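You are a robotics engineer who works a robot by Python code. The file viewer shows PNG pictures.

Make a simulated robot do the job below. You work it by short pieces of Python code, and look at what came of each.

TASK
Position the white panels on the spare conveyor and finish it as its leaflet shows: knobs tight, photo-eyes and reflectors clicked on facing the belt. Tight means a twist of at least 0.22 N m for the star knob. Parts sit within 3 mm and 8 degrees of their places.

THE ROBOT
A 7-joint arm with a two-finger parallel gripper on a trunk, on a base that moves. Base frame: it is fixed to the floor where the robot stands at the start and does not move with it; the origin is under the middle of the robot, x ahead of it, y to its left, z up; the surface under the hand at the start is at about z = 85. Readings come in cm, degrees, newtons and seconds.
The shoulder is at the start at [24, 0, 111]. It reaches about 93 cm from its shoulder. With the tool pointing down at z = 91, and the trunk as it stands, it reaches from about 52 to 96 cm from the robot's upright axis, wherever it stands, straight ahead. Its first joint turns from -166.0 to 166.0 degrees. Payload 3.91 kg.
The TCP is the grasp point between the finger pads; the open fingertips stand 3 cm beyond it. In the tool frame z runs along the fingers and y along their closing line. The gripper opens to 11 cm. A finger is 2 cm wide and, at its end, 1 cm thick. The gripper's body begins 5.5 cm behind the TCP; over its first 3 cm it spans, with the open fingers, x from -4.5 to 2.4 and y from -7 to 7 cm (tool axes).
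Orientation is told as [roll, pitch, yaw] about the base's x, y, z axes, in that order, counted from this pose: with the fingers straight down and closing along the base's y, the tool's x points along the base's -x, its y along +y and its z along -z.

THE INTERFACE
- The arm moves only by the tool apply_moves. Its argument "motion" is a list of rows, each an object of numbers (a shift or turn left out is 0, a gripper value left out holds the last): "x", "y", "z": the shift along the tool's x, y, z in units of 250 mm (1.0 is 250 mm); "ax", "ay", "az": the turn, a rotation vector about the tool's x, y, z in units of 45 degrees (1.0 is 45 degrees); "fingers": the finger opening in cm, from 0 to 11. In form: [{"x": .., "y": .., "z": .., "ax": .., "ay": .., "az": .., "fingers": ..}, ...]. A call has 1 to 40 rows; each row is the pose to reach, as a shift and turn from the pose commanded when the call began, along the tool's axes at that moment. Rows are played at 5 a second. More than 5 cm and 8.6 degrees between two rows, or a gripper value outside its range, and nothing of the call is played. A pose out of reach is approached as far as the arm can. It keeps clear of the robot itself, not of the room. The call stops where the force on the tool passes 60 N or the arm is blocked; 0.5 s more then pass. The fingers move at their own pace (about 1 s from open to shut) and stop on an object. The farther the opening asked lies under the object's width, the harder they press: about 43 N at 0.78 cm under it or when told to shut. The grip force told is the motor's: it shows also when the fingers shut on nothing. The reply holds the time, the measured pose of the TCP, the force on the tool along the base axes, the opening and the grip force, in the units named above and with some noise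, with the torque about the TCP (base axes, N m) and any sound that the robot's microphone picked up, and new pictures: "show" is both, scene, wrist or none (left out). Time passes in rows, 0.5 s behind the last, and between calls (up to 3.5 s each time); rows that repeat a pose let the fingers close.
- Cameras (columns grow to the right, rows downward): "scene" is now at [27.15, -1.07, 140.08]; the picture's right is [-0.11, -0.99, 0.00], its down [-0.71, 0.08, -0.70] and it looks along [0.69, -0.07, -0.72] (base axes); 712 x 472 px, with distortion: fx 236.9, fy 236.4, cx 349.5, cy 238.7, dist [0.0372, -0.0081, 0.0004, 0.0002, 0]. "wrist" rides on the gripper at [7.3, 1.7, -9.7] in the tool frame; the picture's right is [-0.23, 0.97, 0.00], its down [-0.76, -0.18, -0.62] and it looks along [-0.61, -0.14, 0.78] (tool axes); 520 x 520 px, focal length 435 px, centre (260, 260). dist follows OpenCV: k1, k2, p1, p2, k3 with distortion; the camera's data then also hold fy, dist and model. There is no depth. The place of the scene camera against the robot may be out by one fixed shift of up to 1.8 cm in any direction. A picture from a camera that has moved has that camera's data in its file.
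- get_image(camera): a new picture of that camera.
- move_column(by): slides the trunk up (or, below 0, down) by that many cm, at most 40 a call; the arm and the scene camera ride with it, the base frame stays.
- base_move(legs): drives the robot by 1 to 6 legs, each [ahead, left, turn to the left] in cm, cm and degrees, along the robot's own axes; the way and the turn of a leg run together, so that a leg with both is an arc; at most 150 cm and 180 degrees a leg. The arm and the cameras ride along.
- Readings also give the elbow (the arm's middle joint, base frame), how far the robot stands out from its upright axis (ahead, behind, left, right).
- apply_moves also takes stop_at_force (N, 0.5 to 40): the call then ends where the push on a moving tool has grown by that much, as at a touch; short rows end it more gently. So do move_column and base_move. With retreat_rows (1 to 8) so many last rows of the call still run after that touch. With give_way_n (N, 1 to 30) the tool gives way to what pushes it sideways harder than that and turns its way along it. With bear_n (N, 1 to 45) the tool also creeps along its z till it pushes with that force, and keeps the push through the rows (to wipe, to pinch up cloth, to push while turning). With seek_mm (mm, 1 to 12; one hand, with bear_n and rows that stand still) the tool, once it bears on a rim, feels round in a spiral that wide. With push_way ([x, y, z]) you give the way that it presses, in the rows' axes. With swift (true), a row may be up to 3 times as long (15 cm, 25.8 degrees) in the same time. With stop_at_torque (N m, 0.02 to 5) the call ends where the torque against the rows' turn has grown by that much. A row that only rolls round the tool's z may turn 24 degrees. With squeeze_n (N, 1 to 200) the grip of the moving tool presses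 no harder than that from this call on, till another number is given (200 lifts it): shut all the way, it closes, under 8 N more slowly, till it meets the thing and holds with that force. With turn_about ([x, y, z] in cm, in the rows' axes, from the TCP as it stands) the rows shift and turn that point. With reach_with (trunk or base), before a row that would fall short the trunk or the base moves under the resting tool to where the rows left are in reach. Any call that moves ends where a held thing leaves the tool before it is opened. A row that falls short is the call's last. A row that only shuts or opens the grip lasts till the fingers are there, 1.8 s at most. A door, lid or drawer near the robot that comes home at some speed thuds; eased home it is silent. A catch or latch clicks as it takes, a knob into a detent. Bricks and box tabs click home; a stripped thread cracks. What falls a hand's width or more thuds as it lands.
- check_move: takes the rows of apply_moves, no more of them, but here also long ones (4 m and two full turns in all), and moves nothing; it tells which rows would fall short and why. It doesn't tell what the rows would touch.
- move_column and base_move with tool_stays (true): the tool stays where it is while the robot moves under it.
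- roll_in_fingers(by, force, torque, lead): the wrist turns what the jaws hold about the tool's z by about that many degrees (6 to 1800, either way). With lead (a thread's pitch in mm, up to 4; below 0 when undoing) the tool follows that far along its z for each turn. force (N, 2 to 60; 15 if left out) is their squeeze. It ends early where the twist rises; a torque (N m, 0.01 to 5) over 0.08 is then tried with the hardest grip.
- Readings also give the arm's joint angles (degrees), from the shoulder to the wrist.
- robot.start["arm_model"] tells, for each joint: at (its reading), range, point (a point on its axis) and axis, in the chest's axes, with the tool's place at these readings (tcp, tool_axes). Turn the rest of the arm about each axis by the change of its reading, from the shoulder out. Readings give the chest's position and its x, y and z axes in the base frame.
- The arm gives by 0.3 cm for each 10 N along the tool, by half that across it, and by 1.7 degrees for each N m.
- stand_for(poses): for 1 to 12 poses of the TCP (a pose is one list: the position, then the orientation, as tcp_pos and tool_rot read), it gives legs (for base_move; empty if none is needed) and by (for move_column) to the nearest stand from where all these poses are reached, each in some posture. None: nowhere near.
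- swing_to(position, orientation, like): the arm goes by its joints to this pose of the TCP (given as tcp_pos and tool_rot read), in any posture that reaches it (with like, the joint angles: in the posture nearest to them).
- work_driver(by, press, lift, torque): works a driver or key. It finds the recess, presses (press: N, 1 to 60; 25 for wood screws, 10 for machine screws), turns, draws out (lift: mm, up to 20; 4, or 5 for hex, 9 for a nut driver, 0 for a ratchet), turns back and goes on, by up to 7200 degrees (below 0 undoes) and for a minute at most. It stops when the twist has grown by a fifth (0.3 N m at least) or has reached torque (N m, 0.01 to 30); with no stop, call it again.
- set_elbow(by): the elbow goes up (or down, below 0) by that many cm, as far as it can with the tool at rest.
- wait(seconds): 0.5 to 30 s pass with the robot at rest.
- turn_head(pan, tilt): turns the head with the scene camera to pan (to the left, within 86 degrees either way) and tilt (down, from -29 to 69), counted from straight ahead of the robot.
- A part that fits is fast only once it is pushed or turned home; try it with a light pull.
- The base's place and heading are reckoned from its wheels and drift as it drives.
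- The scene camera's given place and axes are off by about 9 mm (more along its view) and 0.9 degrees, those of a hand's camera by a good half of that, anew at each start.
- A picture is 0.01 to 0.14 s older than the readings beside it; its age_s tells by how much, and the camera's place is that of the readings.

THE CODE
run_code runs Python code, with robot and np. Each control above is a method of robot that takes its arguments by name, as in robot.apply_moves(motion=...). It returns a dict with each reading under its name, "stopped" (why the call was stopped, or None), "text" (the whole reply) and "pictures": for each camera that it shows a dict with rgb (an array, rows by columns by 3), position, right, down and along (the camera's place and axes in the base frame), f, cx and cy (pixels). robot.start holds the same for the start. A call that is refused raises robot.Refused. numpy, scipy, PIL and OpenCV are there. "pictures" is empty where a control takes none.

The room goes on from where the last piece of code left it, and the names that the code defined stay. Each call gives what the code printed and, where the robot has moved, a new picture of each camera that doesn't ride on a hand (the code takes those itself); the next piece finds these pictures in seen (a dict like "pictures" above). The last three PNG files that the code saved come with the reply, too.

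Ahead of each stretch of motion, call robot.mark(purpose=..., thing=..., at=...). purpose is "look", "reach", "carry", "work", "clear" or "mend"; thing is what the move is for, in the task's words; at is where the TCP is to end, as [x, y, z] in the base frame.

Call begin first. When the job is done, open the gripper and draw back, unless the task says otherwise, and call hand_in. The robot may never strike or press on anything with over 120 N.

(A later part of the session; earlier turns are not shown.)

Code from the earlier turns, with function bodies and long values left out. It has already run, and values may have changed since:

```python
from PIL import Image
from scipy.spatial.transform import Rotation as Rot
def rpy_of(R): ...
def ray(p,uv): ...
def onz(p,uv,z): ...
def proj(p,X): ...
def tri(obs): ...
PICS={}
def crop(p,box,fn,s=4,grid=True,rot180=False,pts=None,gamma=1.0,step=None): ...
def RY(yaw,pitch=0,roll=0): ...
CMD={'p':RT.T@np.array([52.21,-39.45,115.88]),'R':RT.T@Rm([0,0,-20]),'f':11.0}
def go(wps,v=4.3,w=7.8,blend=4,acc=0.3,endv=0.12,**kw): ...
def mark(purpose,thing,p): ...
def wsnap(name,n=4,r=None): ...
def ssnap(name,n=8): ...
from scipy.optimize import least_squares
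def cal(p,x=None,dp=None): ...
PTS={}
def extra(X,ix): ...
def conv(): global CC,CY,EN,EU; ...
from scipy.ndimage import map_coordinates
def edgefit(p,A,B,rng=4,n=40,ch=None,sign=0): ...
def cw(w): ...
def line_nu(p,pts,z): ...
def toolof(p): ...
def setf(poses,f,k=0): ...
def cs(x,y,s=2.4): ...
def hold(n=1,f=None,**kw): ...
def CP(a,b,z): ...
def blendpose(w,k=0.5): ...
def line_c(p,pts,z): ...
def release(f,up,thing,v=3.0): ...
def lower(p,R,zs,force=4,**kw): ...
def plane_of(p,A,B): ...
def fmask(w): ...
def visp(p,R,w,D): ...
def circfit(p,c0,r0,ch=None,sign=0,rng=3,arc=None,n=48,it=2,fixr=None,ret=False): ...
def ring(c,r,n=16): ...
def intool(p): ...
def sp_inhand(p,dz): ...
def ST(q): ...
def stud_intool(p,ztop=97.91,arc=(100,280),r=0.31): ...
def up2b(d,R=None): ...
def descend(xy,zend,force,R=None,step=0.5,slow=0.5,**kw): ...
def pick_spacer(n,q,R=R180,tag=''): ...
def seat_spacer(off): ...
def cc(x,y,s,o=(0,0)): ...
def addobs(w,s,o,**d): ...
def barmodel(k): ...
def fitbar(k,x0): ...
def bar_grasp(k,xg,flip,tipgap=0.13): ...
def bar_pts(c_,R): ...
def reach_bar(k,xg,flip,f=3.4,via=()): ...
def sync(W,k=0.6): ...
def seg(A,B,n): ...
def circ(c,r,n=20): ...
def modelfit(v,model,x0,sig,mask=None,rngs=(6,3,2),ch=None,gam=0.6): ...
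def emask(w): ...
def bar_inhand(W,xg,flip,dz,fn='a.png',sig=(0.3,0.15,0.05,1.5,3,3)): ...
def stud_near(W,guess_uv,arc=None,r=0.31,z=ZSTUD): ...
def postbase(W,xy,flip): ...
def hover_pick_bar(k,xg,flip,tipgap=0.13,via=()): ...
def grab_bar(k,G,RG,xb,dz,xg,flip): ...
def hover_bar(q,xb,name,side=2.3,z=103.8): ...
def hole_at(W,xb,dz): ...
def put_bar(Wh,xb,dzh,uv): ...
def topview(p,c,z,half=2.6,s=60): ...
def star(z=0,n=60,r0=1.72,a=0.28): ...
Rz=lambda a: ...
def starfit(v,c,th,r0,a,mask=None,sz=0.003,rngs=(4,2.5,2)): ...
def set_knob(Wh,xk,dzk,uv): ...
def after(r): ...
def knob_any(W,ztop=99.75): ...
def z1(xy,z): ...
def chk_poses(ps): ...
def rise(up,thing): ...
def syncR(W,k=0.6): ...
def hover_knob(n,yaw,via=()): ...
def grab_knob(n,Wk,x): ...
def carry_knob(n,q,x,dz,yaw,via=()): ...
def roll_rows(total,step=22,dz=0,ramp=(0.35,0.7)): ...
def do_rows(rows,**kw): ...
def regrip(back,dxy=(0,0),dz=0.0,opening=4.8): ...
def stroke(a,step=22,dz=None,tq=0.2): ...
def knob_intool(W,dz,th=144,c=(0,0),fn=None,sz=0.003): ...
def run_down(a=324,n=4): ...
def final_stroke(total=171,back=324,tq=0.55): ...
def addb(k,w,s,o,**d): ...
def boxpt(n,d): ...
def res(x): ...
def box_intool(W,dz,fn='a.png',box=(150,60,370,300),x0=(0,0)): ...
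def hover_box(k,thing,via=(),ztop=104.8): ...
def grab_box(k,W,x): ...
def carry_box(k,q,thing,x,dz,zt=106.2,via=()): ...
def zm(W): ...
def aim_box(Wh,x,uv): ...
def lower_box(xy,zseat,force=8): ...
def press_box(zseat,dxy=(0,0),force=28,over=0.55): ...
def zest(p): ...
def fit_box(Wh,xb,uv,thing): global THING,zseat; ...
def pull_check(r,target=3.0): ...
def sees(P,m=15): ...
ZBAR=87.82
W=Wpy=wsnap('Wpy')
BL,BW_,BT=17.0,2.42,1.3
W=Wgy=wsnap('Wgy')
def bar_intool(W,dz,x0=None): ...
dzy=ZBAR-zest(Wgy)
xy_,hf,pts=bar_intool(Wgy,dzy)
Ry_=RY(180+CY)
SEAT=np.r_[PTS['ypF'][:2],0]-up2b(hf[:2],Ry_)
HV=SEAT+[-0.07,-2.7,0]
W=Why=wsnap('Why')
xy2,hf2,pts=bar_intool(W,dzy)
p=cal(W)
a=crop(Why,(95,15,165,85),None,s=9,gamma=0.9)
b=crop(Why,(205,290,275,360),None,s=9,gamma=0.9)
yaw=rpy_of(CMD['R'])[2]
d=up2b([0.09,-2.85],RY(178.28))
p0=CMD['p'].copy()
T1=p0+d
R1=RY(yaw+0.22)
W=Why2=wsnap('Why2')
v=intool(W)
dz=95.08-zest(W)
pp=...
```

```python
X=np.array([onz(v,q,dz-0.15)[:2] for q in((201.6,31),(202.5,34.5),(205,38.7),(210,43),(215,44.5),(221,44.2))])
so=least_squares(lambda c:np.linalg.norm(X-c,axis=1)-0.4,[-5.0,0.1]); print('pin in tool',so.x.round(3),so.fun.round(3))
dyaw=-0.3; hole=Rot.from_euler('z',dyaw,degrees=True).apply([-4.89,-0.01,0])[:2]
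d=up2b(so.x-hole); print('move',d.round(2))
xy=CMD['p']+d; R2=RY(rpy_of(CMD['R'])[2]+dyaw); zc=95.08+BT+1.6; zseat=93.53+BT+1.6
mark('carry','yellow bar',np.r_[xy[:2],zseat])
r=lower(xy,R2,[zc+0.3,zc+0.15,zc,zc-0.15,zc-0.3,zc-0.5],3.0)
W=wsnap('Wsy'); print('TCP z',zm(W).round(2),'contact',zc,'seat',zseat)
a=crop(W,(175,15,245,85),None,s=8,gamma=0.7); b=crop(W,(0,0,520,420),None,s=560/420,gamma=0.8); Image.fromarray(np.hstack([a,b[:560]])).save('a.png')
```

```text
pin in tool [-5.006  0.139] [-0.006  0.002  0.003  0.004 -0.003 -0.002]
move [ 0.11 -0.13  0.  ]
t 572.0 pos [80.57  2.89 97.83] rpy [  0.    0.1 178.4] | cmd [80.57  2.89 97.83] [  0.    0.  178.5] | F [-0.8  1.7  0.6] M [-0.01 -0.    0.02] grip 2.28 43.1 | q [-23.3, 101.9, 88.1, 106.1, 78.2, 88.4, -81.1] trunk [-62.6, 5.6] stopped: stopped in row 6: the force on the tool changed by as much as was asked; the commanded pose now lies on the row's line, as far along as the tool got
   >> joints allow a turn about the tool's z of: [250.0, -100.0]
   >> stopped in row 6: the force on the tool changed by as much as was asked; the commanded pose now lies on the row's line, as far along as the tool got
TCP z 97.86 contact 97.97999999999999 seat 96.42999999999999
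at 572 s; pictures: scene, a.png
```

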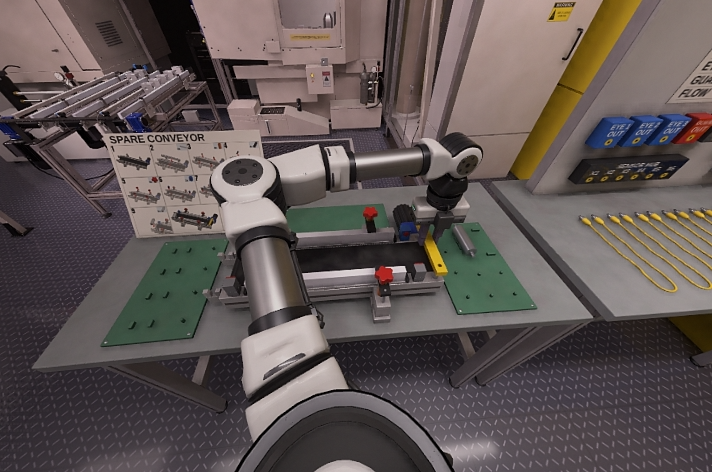

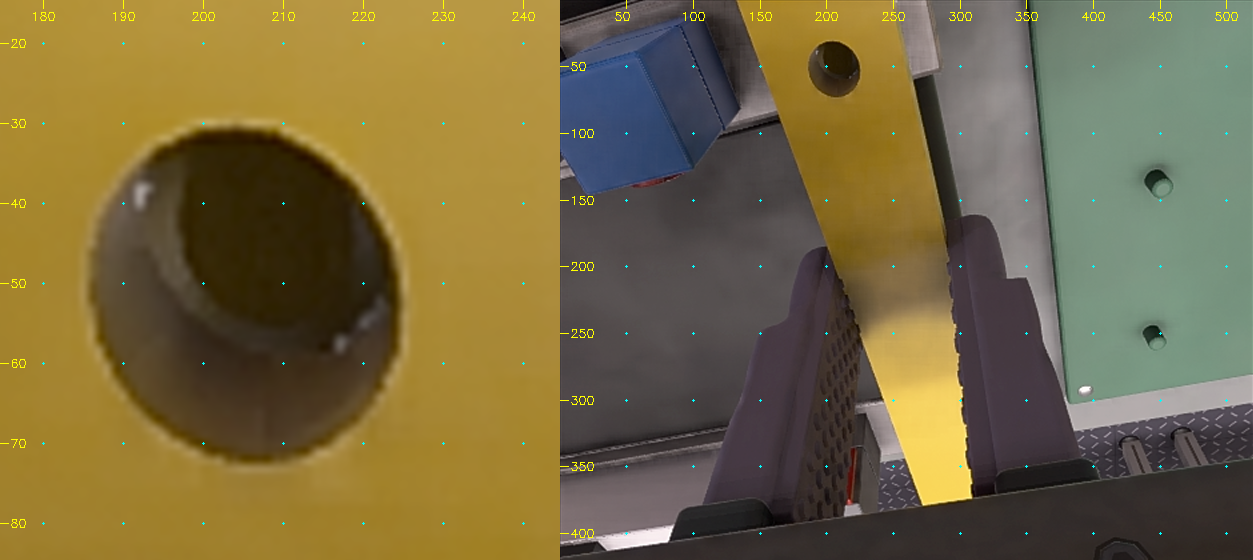

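```python
xy=CMD['p']+[-0.02,0.02,0]
r=lower(xy,R2,[97.7,97.55,97.35,97.1,96.85,96.65,96.5,96.38,96.26,96.15],6.0)
W=wsnap('Wsy'); print('TCP z',zm(W).round(2),'contact',zc,'seat',zseat); bar_intool(W,dzy)
a=crop(W,(175,15,245,85),None,s=8,gamma=0.7); b=crop(W,(0,0,520,420),None,s=560/420,gamma=0.8); Image.fromarray(np.hstack([a,b[:560]])).save('a.png')
S=ssnap('Sy'); crop(S,(390,215,470,295),'b.png',s=9)
```

```text
t 574.2 pos [80.55  2.84 96.42] rpy [  0.    0.1 178.4] | cmd [80.55  2.91 96.15] [  0.    0.  178.5] | F [ 0.8 -1.1  4.2] M [0.02 0.11 0.02] grip 2.28 42.7 | q [-23.3, 100.9, 89.5, 106.5, 79.4, 87.3, -81.3] trunk [-62.6, 5.6] stopped: None
   >> joints allow a turn about the tool's z of: [250.0, -100.0]
TCP z 96.46 contact 97.97999999999999 seat 96.42999999999999
bar in tool [ 1.71  0.01 -1.58  0.   -0.02  0.06] 0.16 65 hole [-4.882 -0.014 -1.586] 0.452 0.0086
at 574 s; pictures: scene, a.png, b.png
```

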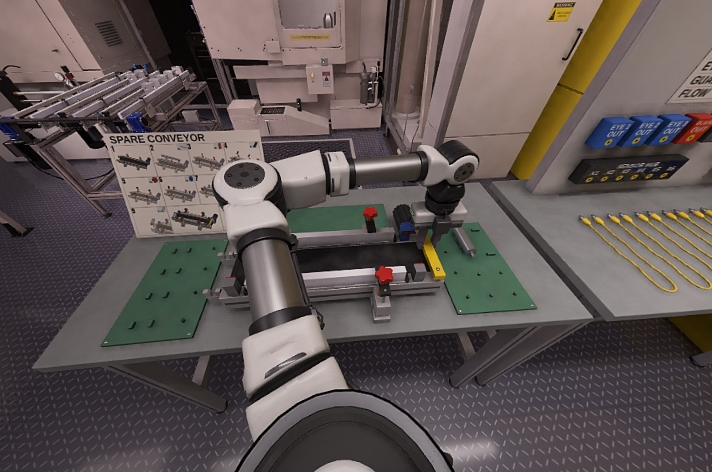

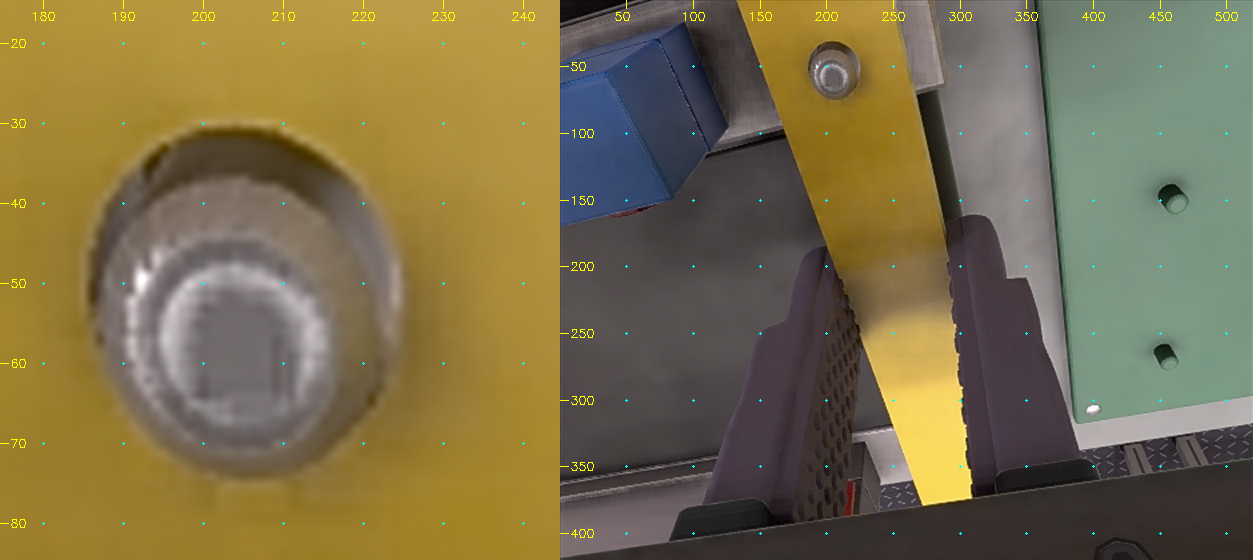

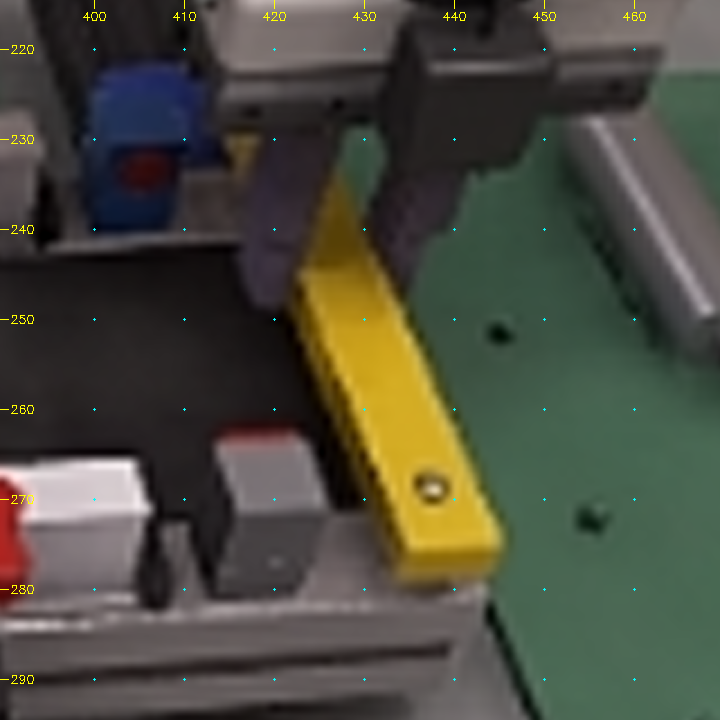

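```python
a=crop(PICS['Wfork1'],(100,50,220,150),None,s=5,gamma=0.9); b=crop(PICS['WhrB'],(90,60,210,160),None,s=5,gamma=0.9)
c=crop(PICS['WheB'],(90,90,230,210),None,s=600/140,gamma=0.9); d=crop(PICS['WheB'],(170,270,270,356),None,s=6,gamma=0.9)
Image.fromarray(np.vstack([np.hstack([a,b]),np.hstack([c[:510,:600],d[:510,:600]])])).save('a.png')
crop(PICS['W3'],(350,70,490,290),'b.png',s=5,gamma=0.9)
crop(PICS['WheB'],(0,0,520,420),'c.png',s=2,gamma=0.9)
```

```text
at 574 s; pictures: a.png, b.png, c.png
```

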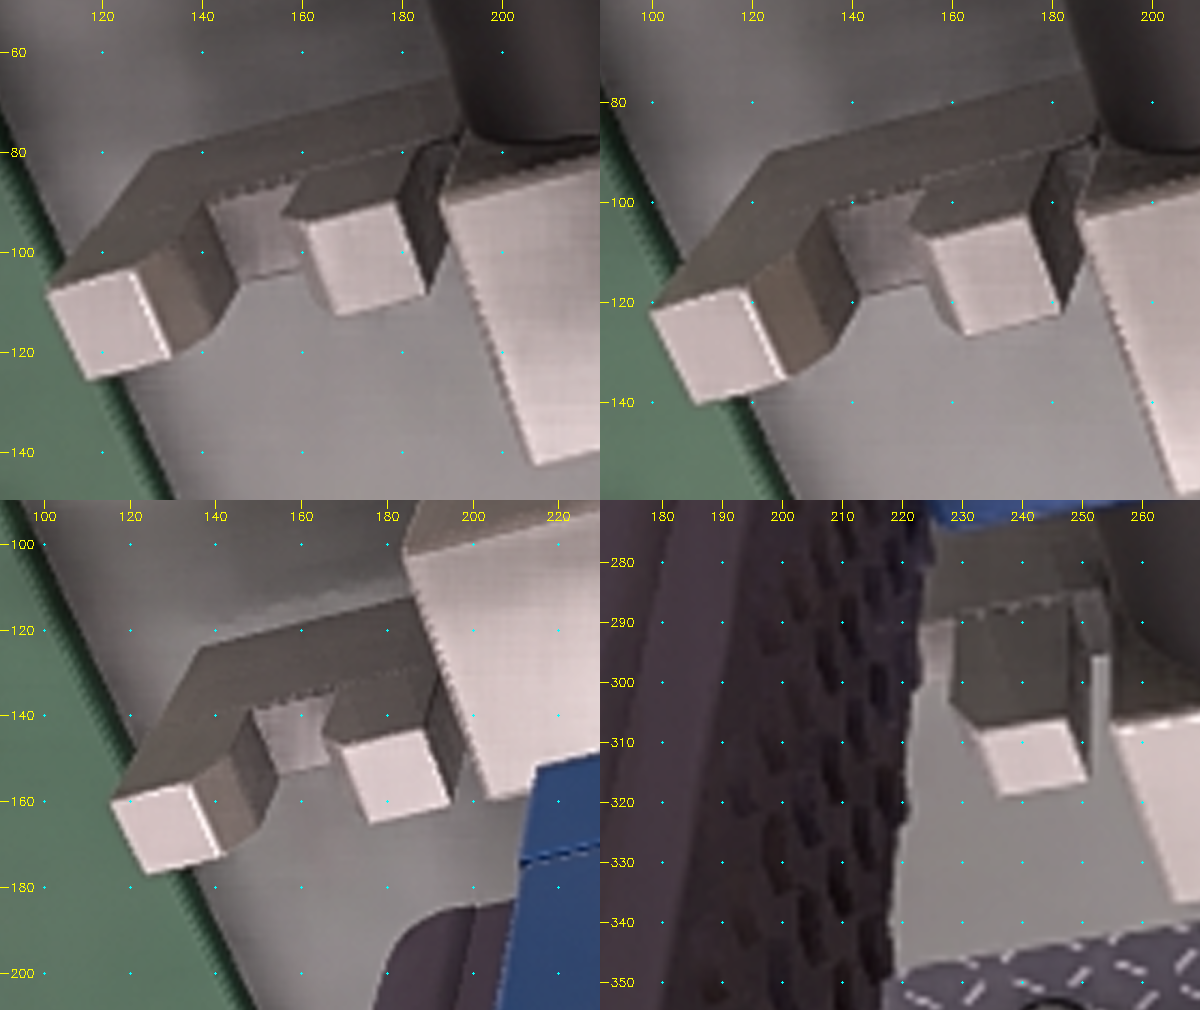

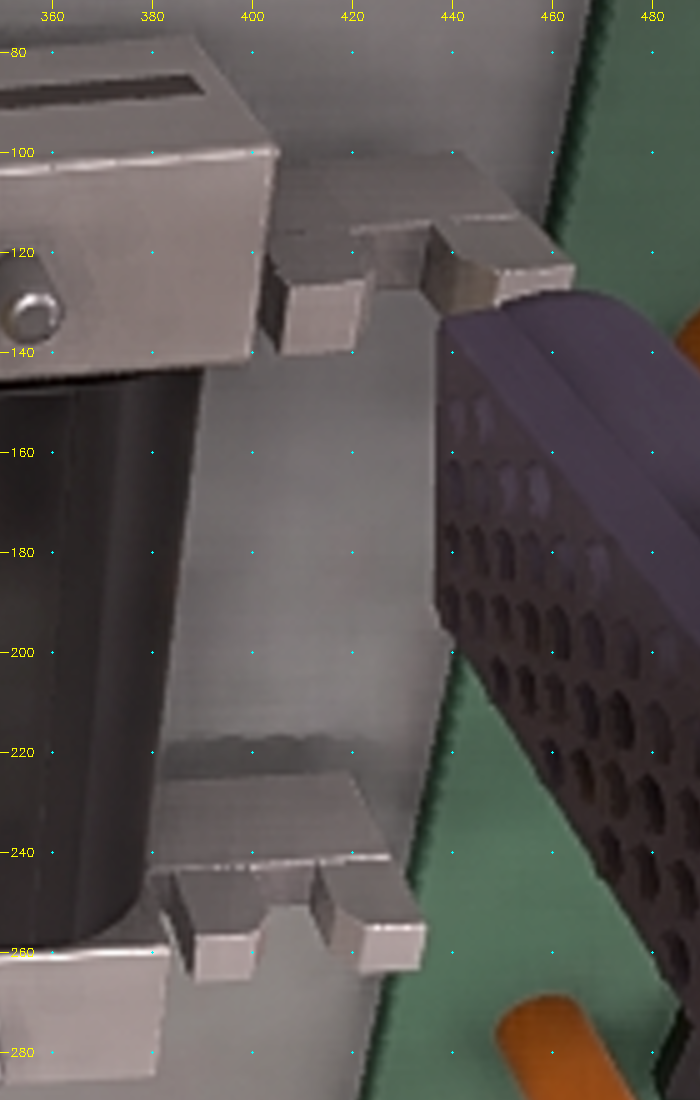

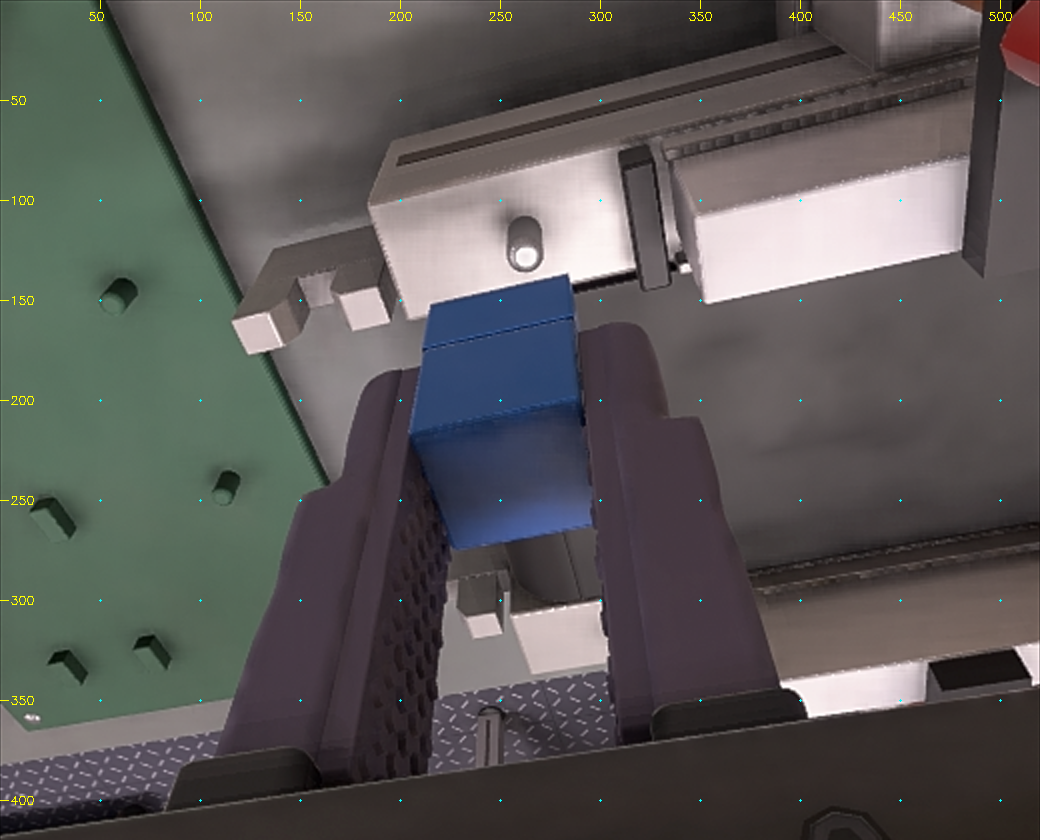

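```python
f1,f2,f3,f4=cal('Wfork1'),cal('WhrB'),cal('WheB'),cal('W3')
def ab(P): 
    d=np.array(P[:2])-np.array(CC[:2]); return np.array([d@EN[:2],d@EU[:2],P[2]])
FK={}
for nm,obs in {
 'Ni_fl':[(f1,(160.7,94)),(f2,(155.3,107.3)),(f3,(232.8,308.2)),(f4,(420,139.4))],
 'Ni_fr':[(f1,(178.5,89.8)),(f2,(174.8,102.5)),(f3,(247.3,306)),(f4,(406,140.3))],
 'Ni_nr':[(f1,(184.7,108.2)),(f2,(181.7,122)),(f3,(251,316.3)),(f4,(407.5,126.5))],
 'Ni_nl':[(f1,(167,112.5)),(f2,(162.7,126.7)),(f3,(236.5,319)),(f4,(422.5,125.5))],
 'No_nr':[(f1,(134,121.3)),(f2,(127,135.7)),(f4,(449.3,123.5))],
 'No_nl':[(f1,(117,125.7)),(f2,(108.7,140.5)),(f4,(464.3,122.3))],
 'Nf_fl':[(f1,(141,90.5)),(f2,(134.7,101.3)),(f4,(434,127.7))],
 'Nf_nl':[(f1,(147.5,106.5)),(f2,(141.7,118.5)),(f4,(435.5,114.5))],
 'Fi_fl':[(f3,(169.3,147)),(f4,(400.3,265.3))],'Fi_fr':[(f3,(187.7,143)),(f4,(388.3,265.7))],'Fi_nr':[(f3,(194.7,160.8)),(f4,(388.7,256.5))],'Fi_nl':[(f3,(176,165.3)),(f4,(401,256))],
 'Fo_fl':[(f3,(115.8,160)),(f4,(433.3,263.2))],'Fo_fr':[(f3,(134,155.8)),(f4,(421,263.8))],'Fo_nr':[(f3,(141.3,173)),(f4,(422,255))],'Fo_nl':[(f3,(123.5,177.3)),(f4,(434.5,254.3))],
 'Ff_fl':[(f3,(148.3,138.7)),(f4,(411.5,250.5))],'Ff_nl':[(f3,(154.3,154)),(f4,(412.7,242.5))]}.items():
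    P,e=tri(obs); FK[nm]=P; print(nm,P.round(2),ab(P).round(2),np.abs(e).max())
a=crop(Wpy,(0,50,170,300),None,s=4,gamma=0.8); b=crop(PICS['W1'],(340,195,400,305),None,s=9.09,gamma=0.8)
Image.fromarray(np.hstack([a[:995],b[:995]])).save('a.png')
crop(PICS['Wpk2'],(290,60,520,320),'b.png',s=4,gamma=0.8)
crop(PICS['Wpk1'],(260,0,520,320),'c.png',s=3,gamma=0.8)
```

```text
Ni_fl [74.87 54.46 91.68] [-5.18 25.91 91.68] 2.9
Ni_fr [74.83 53.51 91.69] [-5.19 24.96 91.69] 2.7
Ni_nr [73.88 53.54 91.68] [-6.15 24.96 91.68] 2.3
Ni_nl [73.9  54.5  91.69] [-6.15 25.92 91.69] 2.5
No_nr [73.93 56.27 91.79] [-6.16 27.69 91.79] 2.0
No_nl [73.95 57.23 91.79] [-6.17 28.65 91.79] 1.9
Nf_fl [74.88 55.87 90.06] [-5.2  27.32 90.06] 2.3
Nf_nl [73.97 55.91 89.95] [-6.12 27.34 89.95] 2.0
Fi_fl [86.14 54.27 91.65] [ 6.09 26.   91.65] 0.8
Fi_fr [86.1  53.3  91.64] [ 6.08 25.03 91.64] 0.1
Fi_nr [85.13 53.29 91.6 ] [ 5.11 24.99 91.6 ] 0.3
Fi_nl [85.15 54.27 91.63] [ 5.11 25.98 91.63] 0.0
Fo_fl [86.19 57.04 91.65] [ 6.07 28.77 91.65] 0.4
Fo_fr [86.16 56.05 91.65] [ 6.07 27.78 91.65] 0.2
Fo_nr [85.22 56.05 91.65] [ 5.13 27.76 91.65] 1.0
Fo_nl [85.23 57.04 91.66] [ 5.12 28.75 91.66] 0.5
Ff_fl [86.14 55.73 89.78] [ 6.06 27.46 89.78] 0.3
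Ff_nl [85.27 55.75 89.78] [ 5.19 27.46 89.78] 0.1
at 574 s; pictures: a.png, b.png, c.png
```

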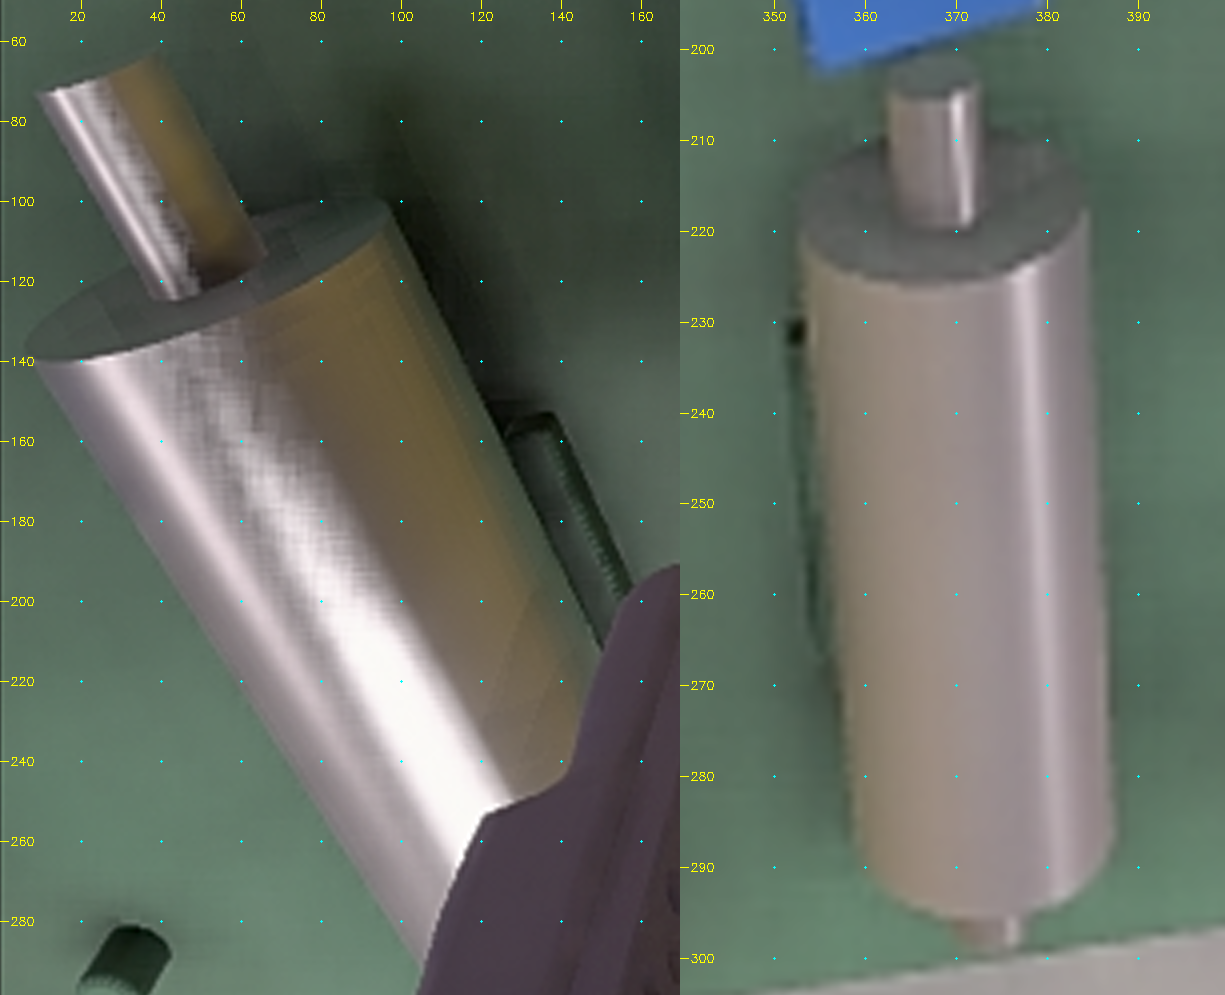

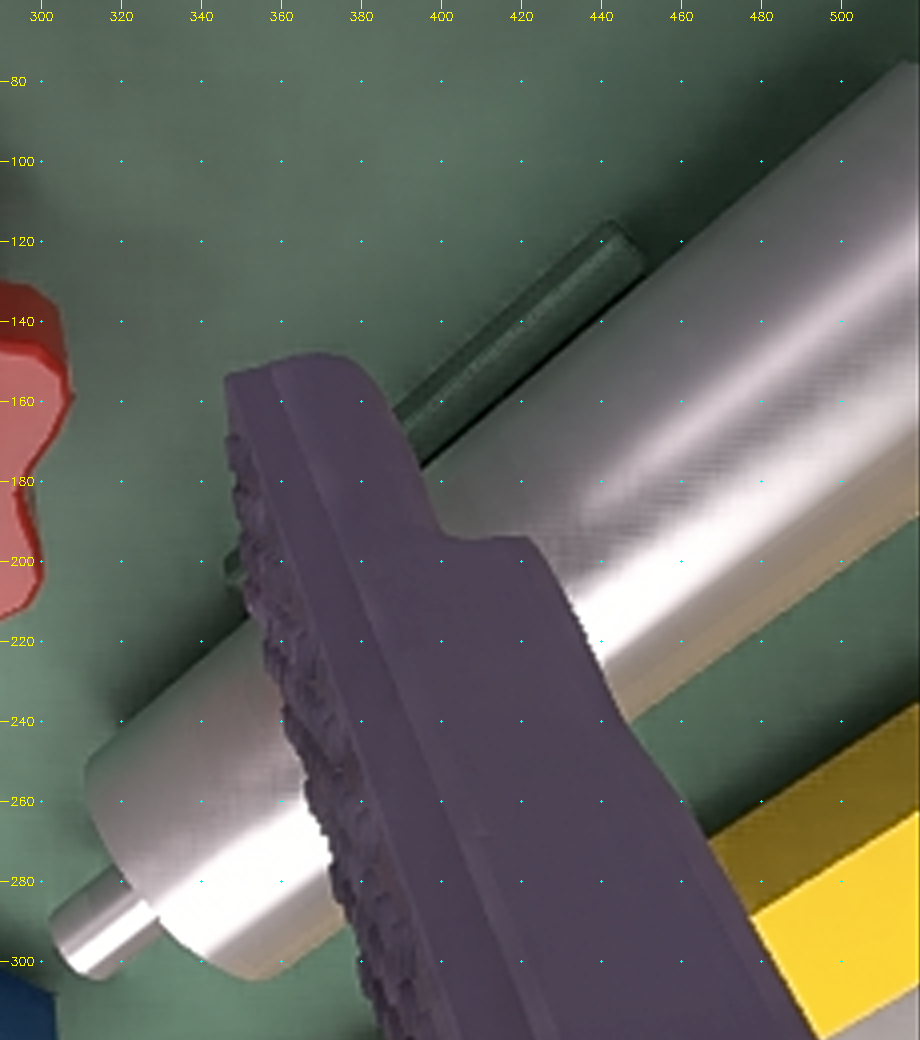

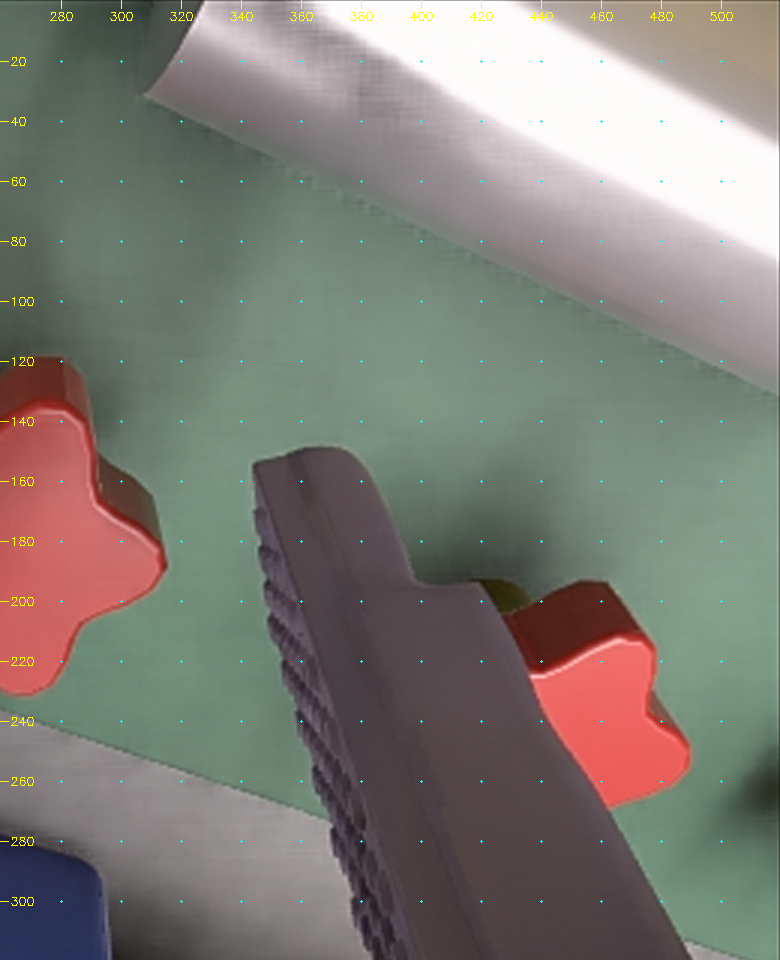

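```python
def tangent_rays(p,uvs):
    out=[]
    for uv in uvs:
        o,d=ray(p,uv); oa=ab(o); da=np.array([d[:2]@EN[:2],d[:2]@EU[:2],d[2]])
        t=da[1:]/np.linalg.norm(da[1:]); nn=np.array([-t[1],t[0]]); nn*=np.sign(nn[0]); out.append((nn,nn@oa[1:]))
    return out
for nm,p,uvs in(('W3',f4,[(390,146),(386,190),(382,230)]),('Wfork1',f1,[(169,2),(180,35),(190,66)]),('WheB',f3,[(253,272),(255,280)])):
    for nn,c in tangent_rays(p,uvs): print(nm,nn.round(3),round(c,2),' b at z=90:',round((c-nn[1]*90)/nn[0],2))
print('rail end',ab(onz(f1,(188,90),92.03)).round(2),ab(onz(f1,(206.5,142.5),92.03)).round(2),ab(onz(f4,(404.5,100),92.03)).round(2))
# seam where the flat run meets the curve
print('seam',*tri([(f1,(228,66)),(f2,(226,80))])[:1])
crop(PICS['Wfork1'],(150,0,300,110),'a.png',s=7,gamma=0.55)
crop(PICS['W3'],(300,120,420,290),'b.png',s=6,gamma=0.55)
crop(PICS['WheB'],(220,255,320,345),'c.png',s=9,gamma=0.55)
```

```text
W3 [0.962 0.274] 48.16  b at z=90: 24.43
W3 [0.961 0.277] 48.51  b at z=90: 24.53
W3 [0.96  0.279] 48.76  b at z=90: 24.61
Wfork1 [0.979 0.205] 42.2  b at z=90: 24.26
Wfork1 [0.979 0.204] 42.14  b at z=90: 24.25
Wfork1 [0.979 0.205] 42.14  b at z=90: 24.25
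WheB [0.977 0.213] 42.9  b at z=90: 24.31
WheB [0.977 0.214] 43.08  b at z=90: 24.35
rail end [-5.23 24.29 92.03] [-8.02 24.25 92.03] [-8.05 24.43 92.03]
seam [ 77.34293385  49.61183972 100.37084916]
at 574 s; pictures: a.png, b.png, c.png
```

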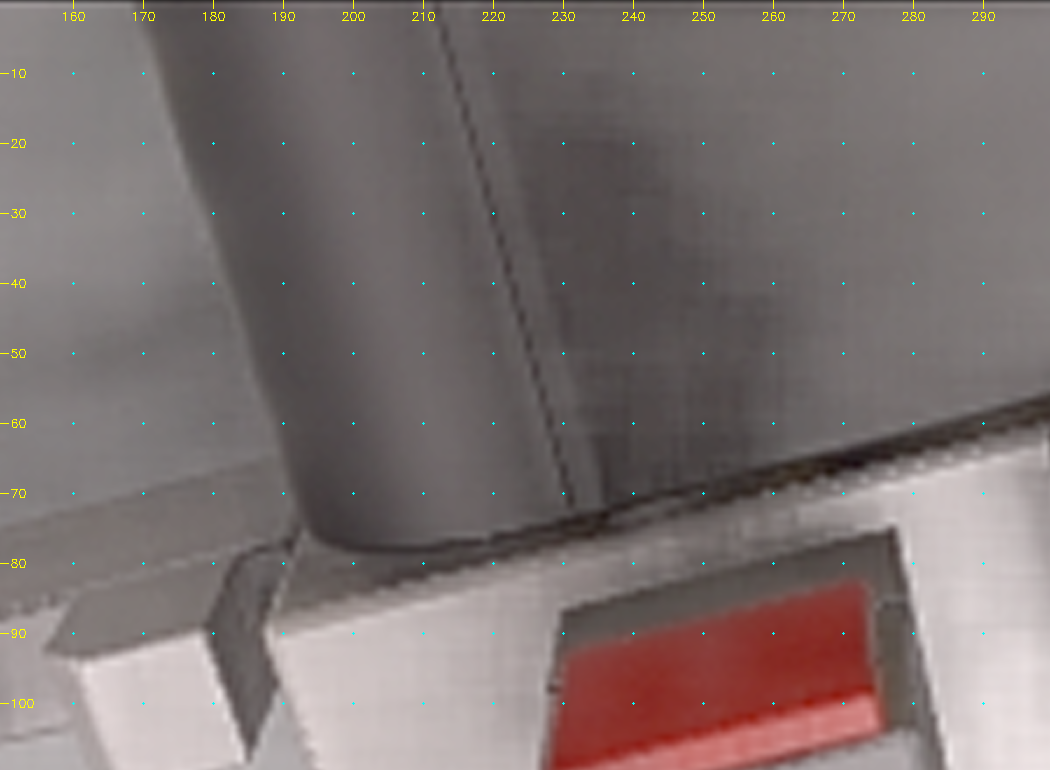

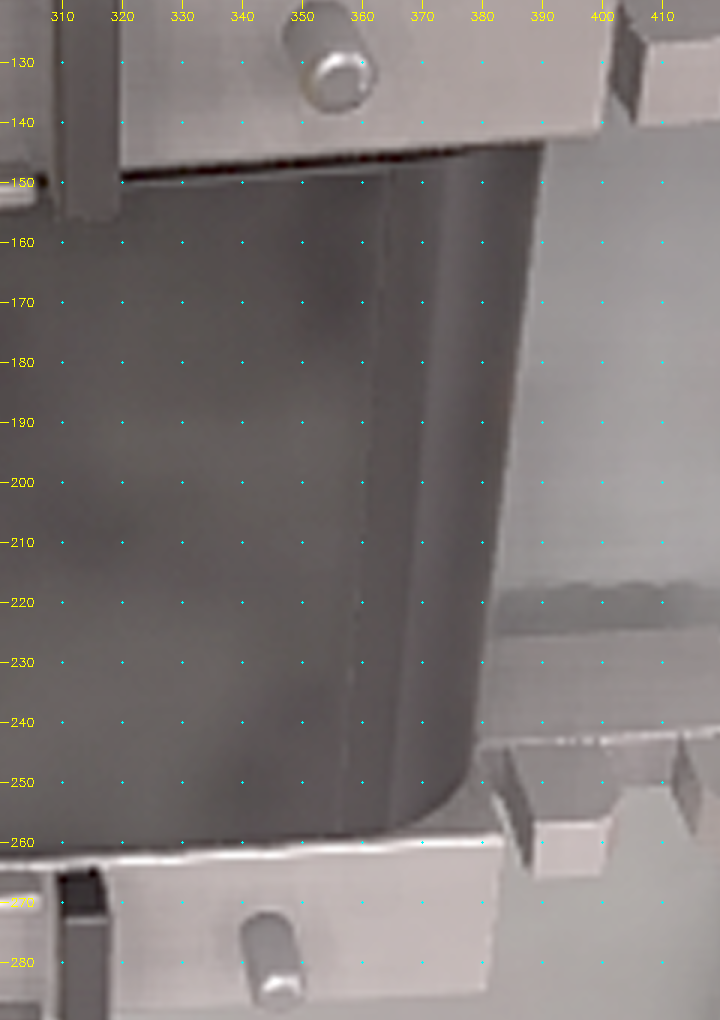

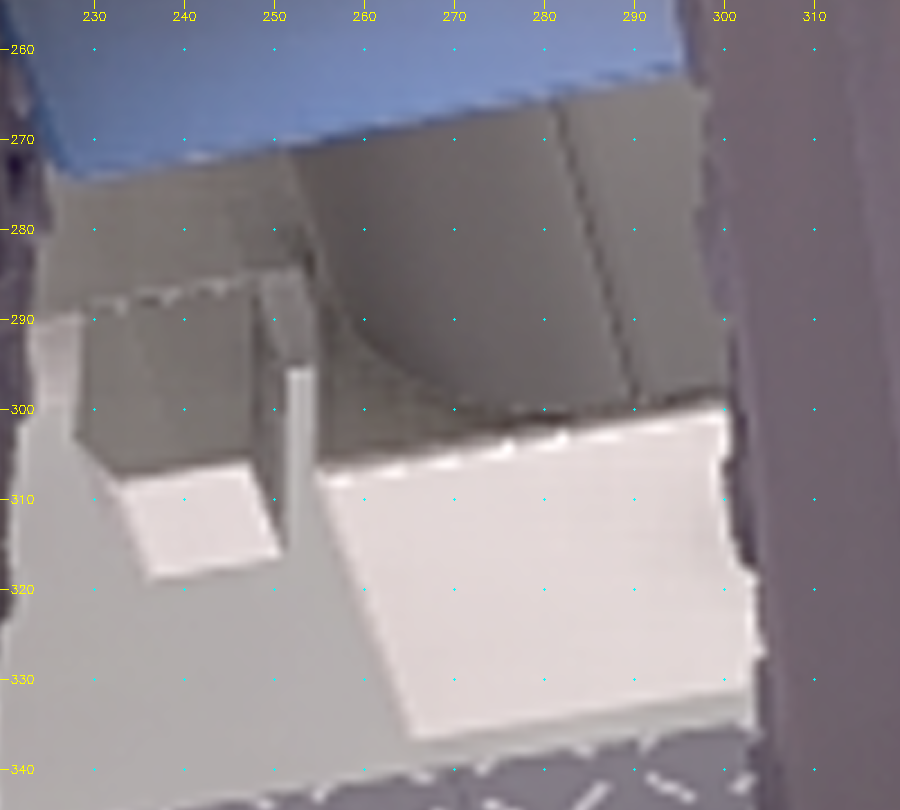

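```python
def rol_model(cam,c,yaw,Rr,Lh,ra=0.5,La=None,pitch=0,axles=True):
    "visible edge points (P,T) of the roller for a camera at cam"
    e=Rot.from_euler('yz',[pitch,yaw],degrees=True).apply([1,0,0]); w=np.array(cam)-c; s=w@e; wp=w-s*e; D=np.linalg.norm(wp); a=wp/D; b=np.cross(e,a); M=[]
    def sil(r,s0,s1,n):
        ph=np.arccos(r/D)
        for sg in(1,-1):
            o=r*(np.cos(ph)*a+sg*np.sin(ph)*b); M.extend([(c+o+e*t,e) for t in np.linspace(s0,s1,n)])
    def arc(r,sx,full,n):
        ph=np.arccos(r/D)
        for t in (np.linspace(-np.pi,np.pi,2*n,endpoint=False) if full else np.linspace(-ph*0.9,ph*0.9,n)):
            M.append((c+e*sx+r*(np.cos(t)*a+np.sin(t)*b),-np.sin(t)*a+np.cos(t)*b))
    sil(Rr,-Lh+0.3,Lh-0.3,24)
    for sg in(1,-1): arc(Rr,sg*Lh,False,14)
    if axles and La:
        sg=np.sign(s); sil(ra,sg*(Lh+1.0),sg*(La-0.2),5); arc(ra,sg*La,False,6)
    return M
def edges(v,M,rng,mask=None,gam=0.6):
    g=255*(v['rgb']/255.)**gam; Pm=np.array([m[0] for m in M]); Tm=np.array([m[1] for m in M])
    A=proj(v,Pm); T=proj(v,Pm+0.02*Tm)-A; T/=np.linalg.norm(T,axis=1)[:,None]; N=np.stack([-T[:,1],T[:,0]],1); o=np.arange(-rng,rng+.01,0.1); E=[];I=[]
    for i,(a,t,nn) in enumerate(zip(A,T,N)):
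        if not(3<a[0]<516 and 3<a[1]<516): continue
        if mask is not None and not mask[int(a[1]),int(a[0])]: continue
        gr=0
        for ch in range(3):
            pr=np.mean([map_coordinates(g[...,ch],[a[1]+kk*t[1]+o*nn[1],a[0]+kk*t[0]+o*nn[0]],order=1,mode='nearest') for kk in(-1,0,1)],0)
            gr=gr+np.gradient(np.convolve(np.pad(pr,5,'edge'),np.ones(11)/11,'valid'))**2
        gr=np.sqrt(gr/3)*np.exp(-0.5*(o/(0.9*rng))**2); j=gr.argmax()
        if gr[j]<0.25: continue
        m=np.abs(o-o[j])<1.2; w=np.clip(gr[m]-0.4*gr[j],0,None); E.append(a+nn*(o[m]*w).sum()/w.sum()); I.append(i)
    return np.array(E),np.array(I),N[I]
def rol_fit(views,x0,sig,rngs=(8,5,3,2),shift=0.06):
    "x = centre(3), yaw, R, Lh, La, pitch"
    x0=np.r_[x0,np.zeros(3*len(views))]; x=x0.copy(); sig=np.r_[sig,np.full(3*len(views),shift)]
    mod=lambda y,k,v: rol_model(v['position'],y[:3]+y[8+3*k:11+3*k],y[3],y[4],y[5],La=y[6],pitch=y[7])
    for rng in rngs:
        ob=[edges(v,mod(x,k,v),rng*sc,m) for k,(v,m,sc) in enumerate(views)]
        def res(y):
            out=[]
            for k,((v,m,sc),(E,I,N)) in enumerate(zip(views,ob)):
                P=np.array([q[0] for q in mod(y,k,v)])[I]; out.append(((proj(v,P)-E)*N).sum(1))
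            return np.r_[np.concatenate(out),(y-x0)/sig]
        so=least_squares(res,x,loss='cauchy',f_scale=0.8); x=so.x
    pts=[proj(v,np.array([q[0] for q in mod(x,k,v)])[ob[k][1]]) for k,(v,m,sc) in enumerate(views)]
    return x,np.median(np.abs(so.fun[:-len(x)])),pts
names=['W1','Wpy','Wpk2']
views=[(cal(k),emask(PICS[k]['grip']),0.6 if k=='W1' else 1) for k in names]
print('axle end',*tri([(cal('W1'),(367.5,203)),(cal('Wpk2'),(311,294))]))
print('near face',onz(cal('W1'),(368.5,217.5),87.4),'far face',onz(cal('Wpy'),(51.5,119),87.4),'far axle',onz(cal('Wpy'),(24,68),87.4))
xr,e,pts=rol_fit(views,[86.9,-12.6,87.4,-1.0,1.6,4.85,6.8,0],[1,1,1,3,0.3,0.5,0.5,0.1]); print(xr.round(2),e)
a=crop(Wpy,(0,50,170,300),None,s=4,gamma=0.8,pts=pts[1]); b=crop(PICS['W1'],(340,195,400,305),None,s=9.09,gamma=0.8,pts=pts[0])
Image.fromarray(np.hstack([a[:995],b[:995]])).save('a.png')
crop(PICS['Wpk2'],(290,60,520,320),'b.png',s=4,gamma=0.8,pts=pts[2])
```

```text
Traceback (most recent call last):
  File "code127", line 46, in <module>
    views=[(cal(k),emask(PICS[k]['grip']),0.6 if k=='W1' else 1) for k in names]
                         ~~~~~~~^^^^^^^^
KeyError: 'grip'
at 574 s; pictures: none, as the robot has not moved
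```

```python
views=[(cal(k),emask(PICS[k]['grip']) if 'grip' in PICS[k] else None,0.6 if k=='W1' else 1) for k in names]
print('axle end',*tri([(cal('W1'),(367.5,203)),(cal('Wpk2'),(311,294))]))
print('near face',onz(cal('W1'),(368.5,217.5),87.4),'far face',onz(cal('Wpy'),(51.5,119),87.4),'far axle',onz(cal('Wpy'),(24,68),87.4))
xr,e,pts=rol_fit(views,[86.9,-12.6,87.4,-1.0,1.6,4.85,6.8,0],[1,1,1,3,0.3,0.5,0.5,0.1]); print(xr.round(2),e)
a=crop(Wpy,(0,50,170,300),None,s=4,gamma=0.8,pts=pts[1]); b=crop(PICS['W1'],(340,195,400,305),None,s=9.09,gamma=0.8,pts=pts[0])
Image.fromarray(np.hstack([a[:995],b[:995]])).save('a.png')
crop(PICS['Wpk2'],(290,60,520,320),'b.png',s=4,gamma=0.8,pts=pts[2])
```

```text
axle end [ 80.32782847 -12.4212592   87.19061909] [array([-0.4,  0.4]), array([-1.1, -0.3])]
near face [ 81.92095186 -12.45386913  87.4       ] far face [ 91.73010468 -12.63449751  87.4       ] far axle [ 93.40866173 -12.7006332   87.4       ]
[ 86.84 -12.59  87.27  -1.43   1.6    4.89   6.59  -0.04  -0.02  -0.
  -0.01   0.     0.1    0.02   0.02  -0.02  -0.01] 0.07382222737447443
at 574 s; pictures: a.png, b.png
```

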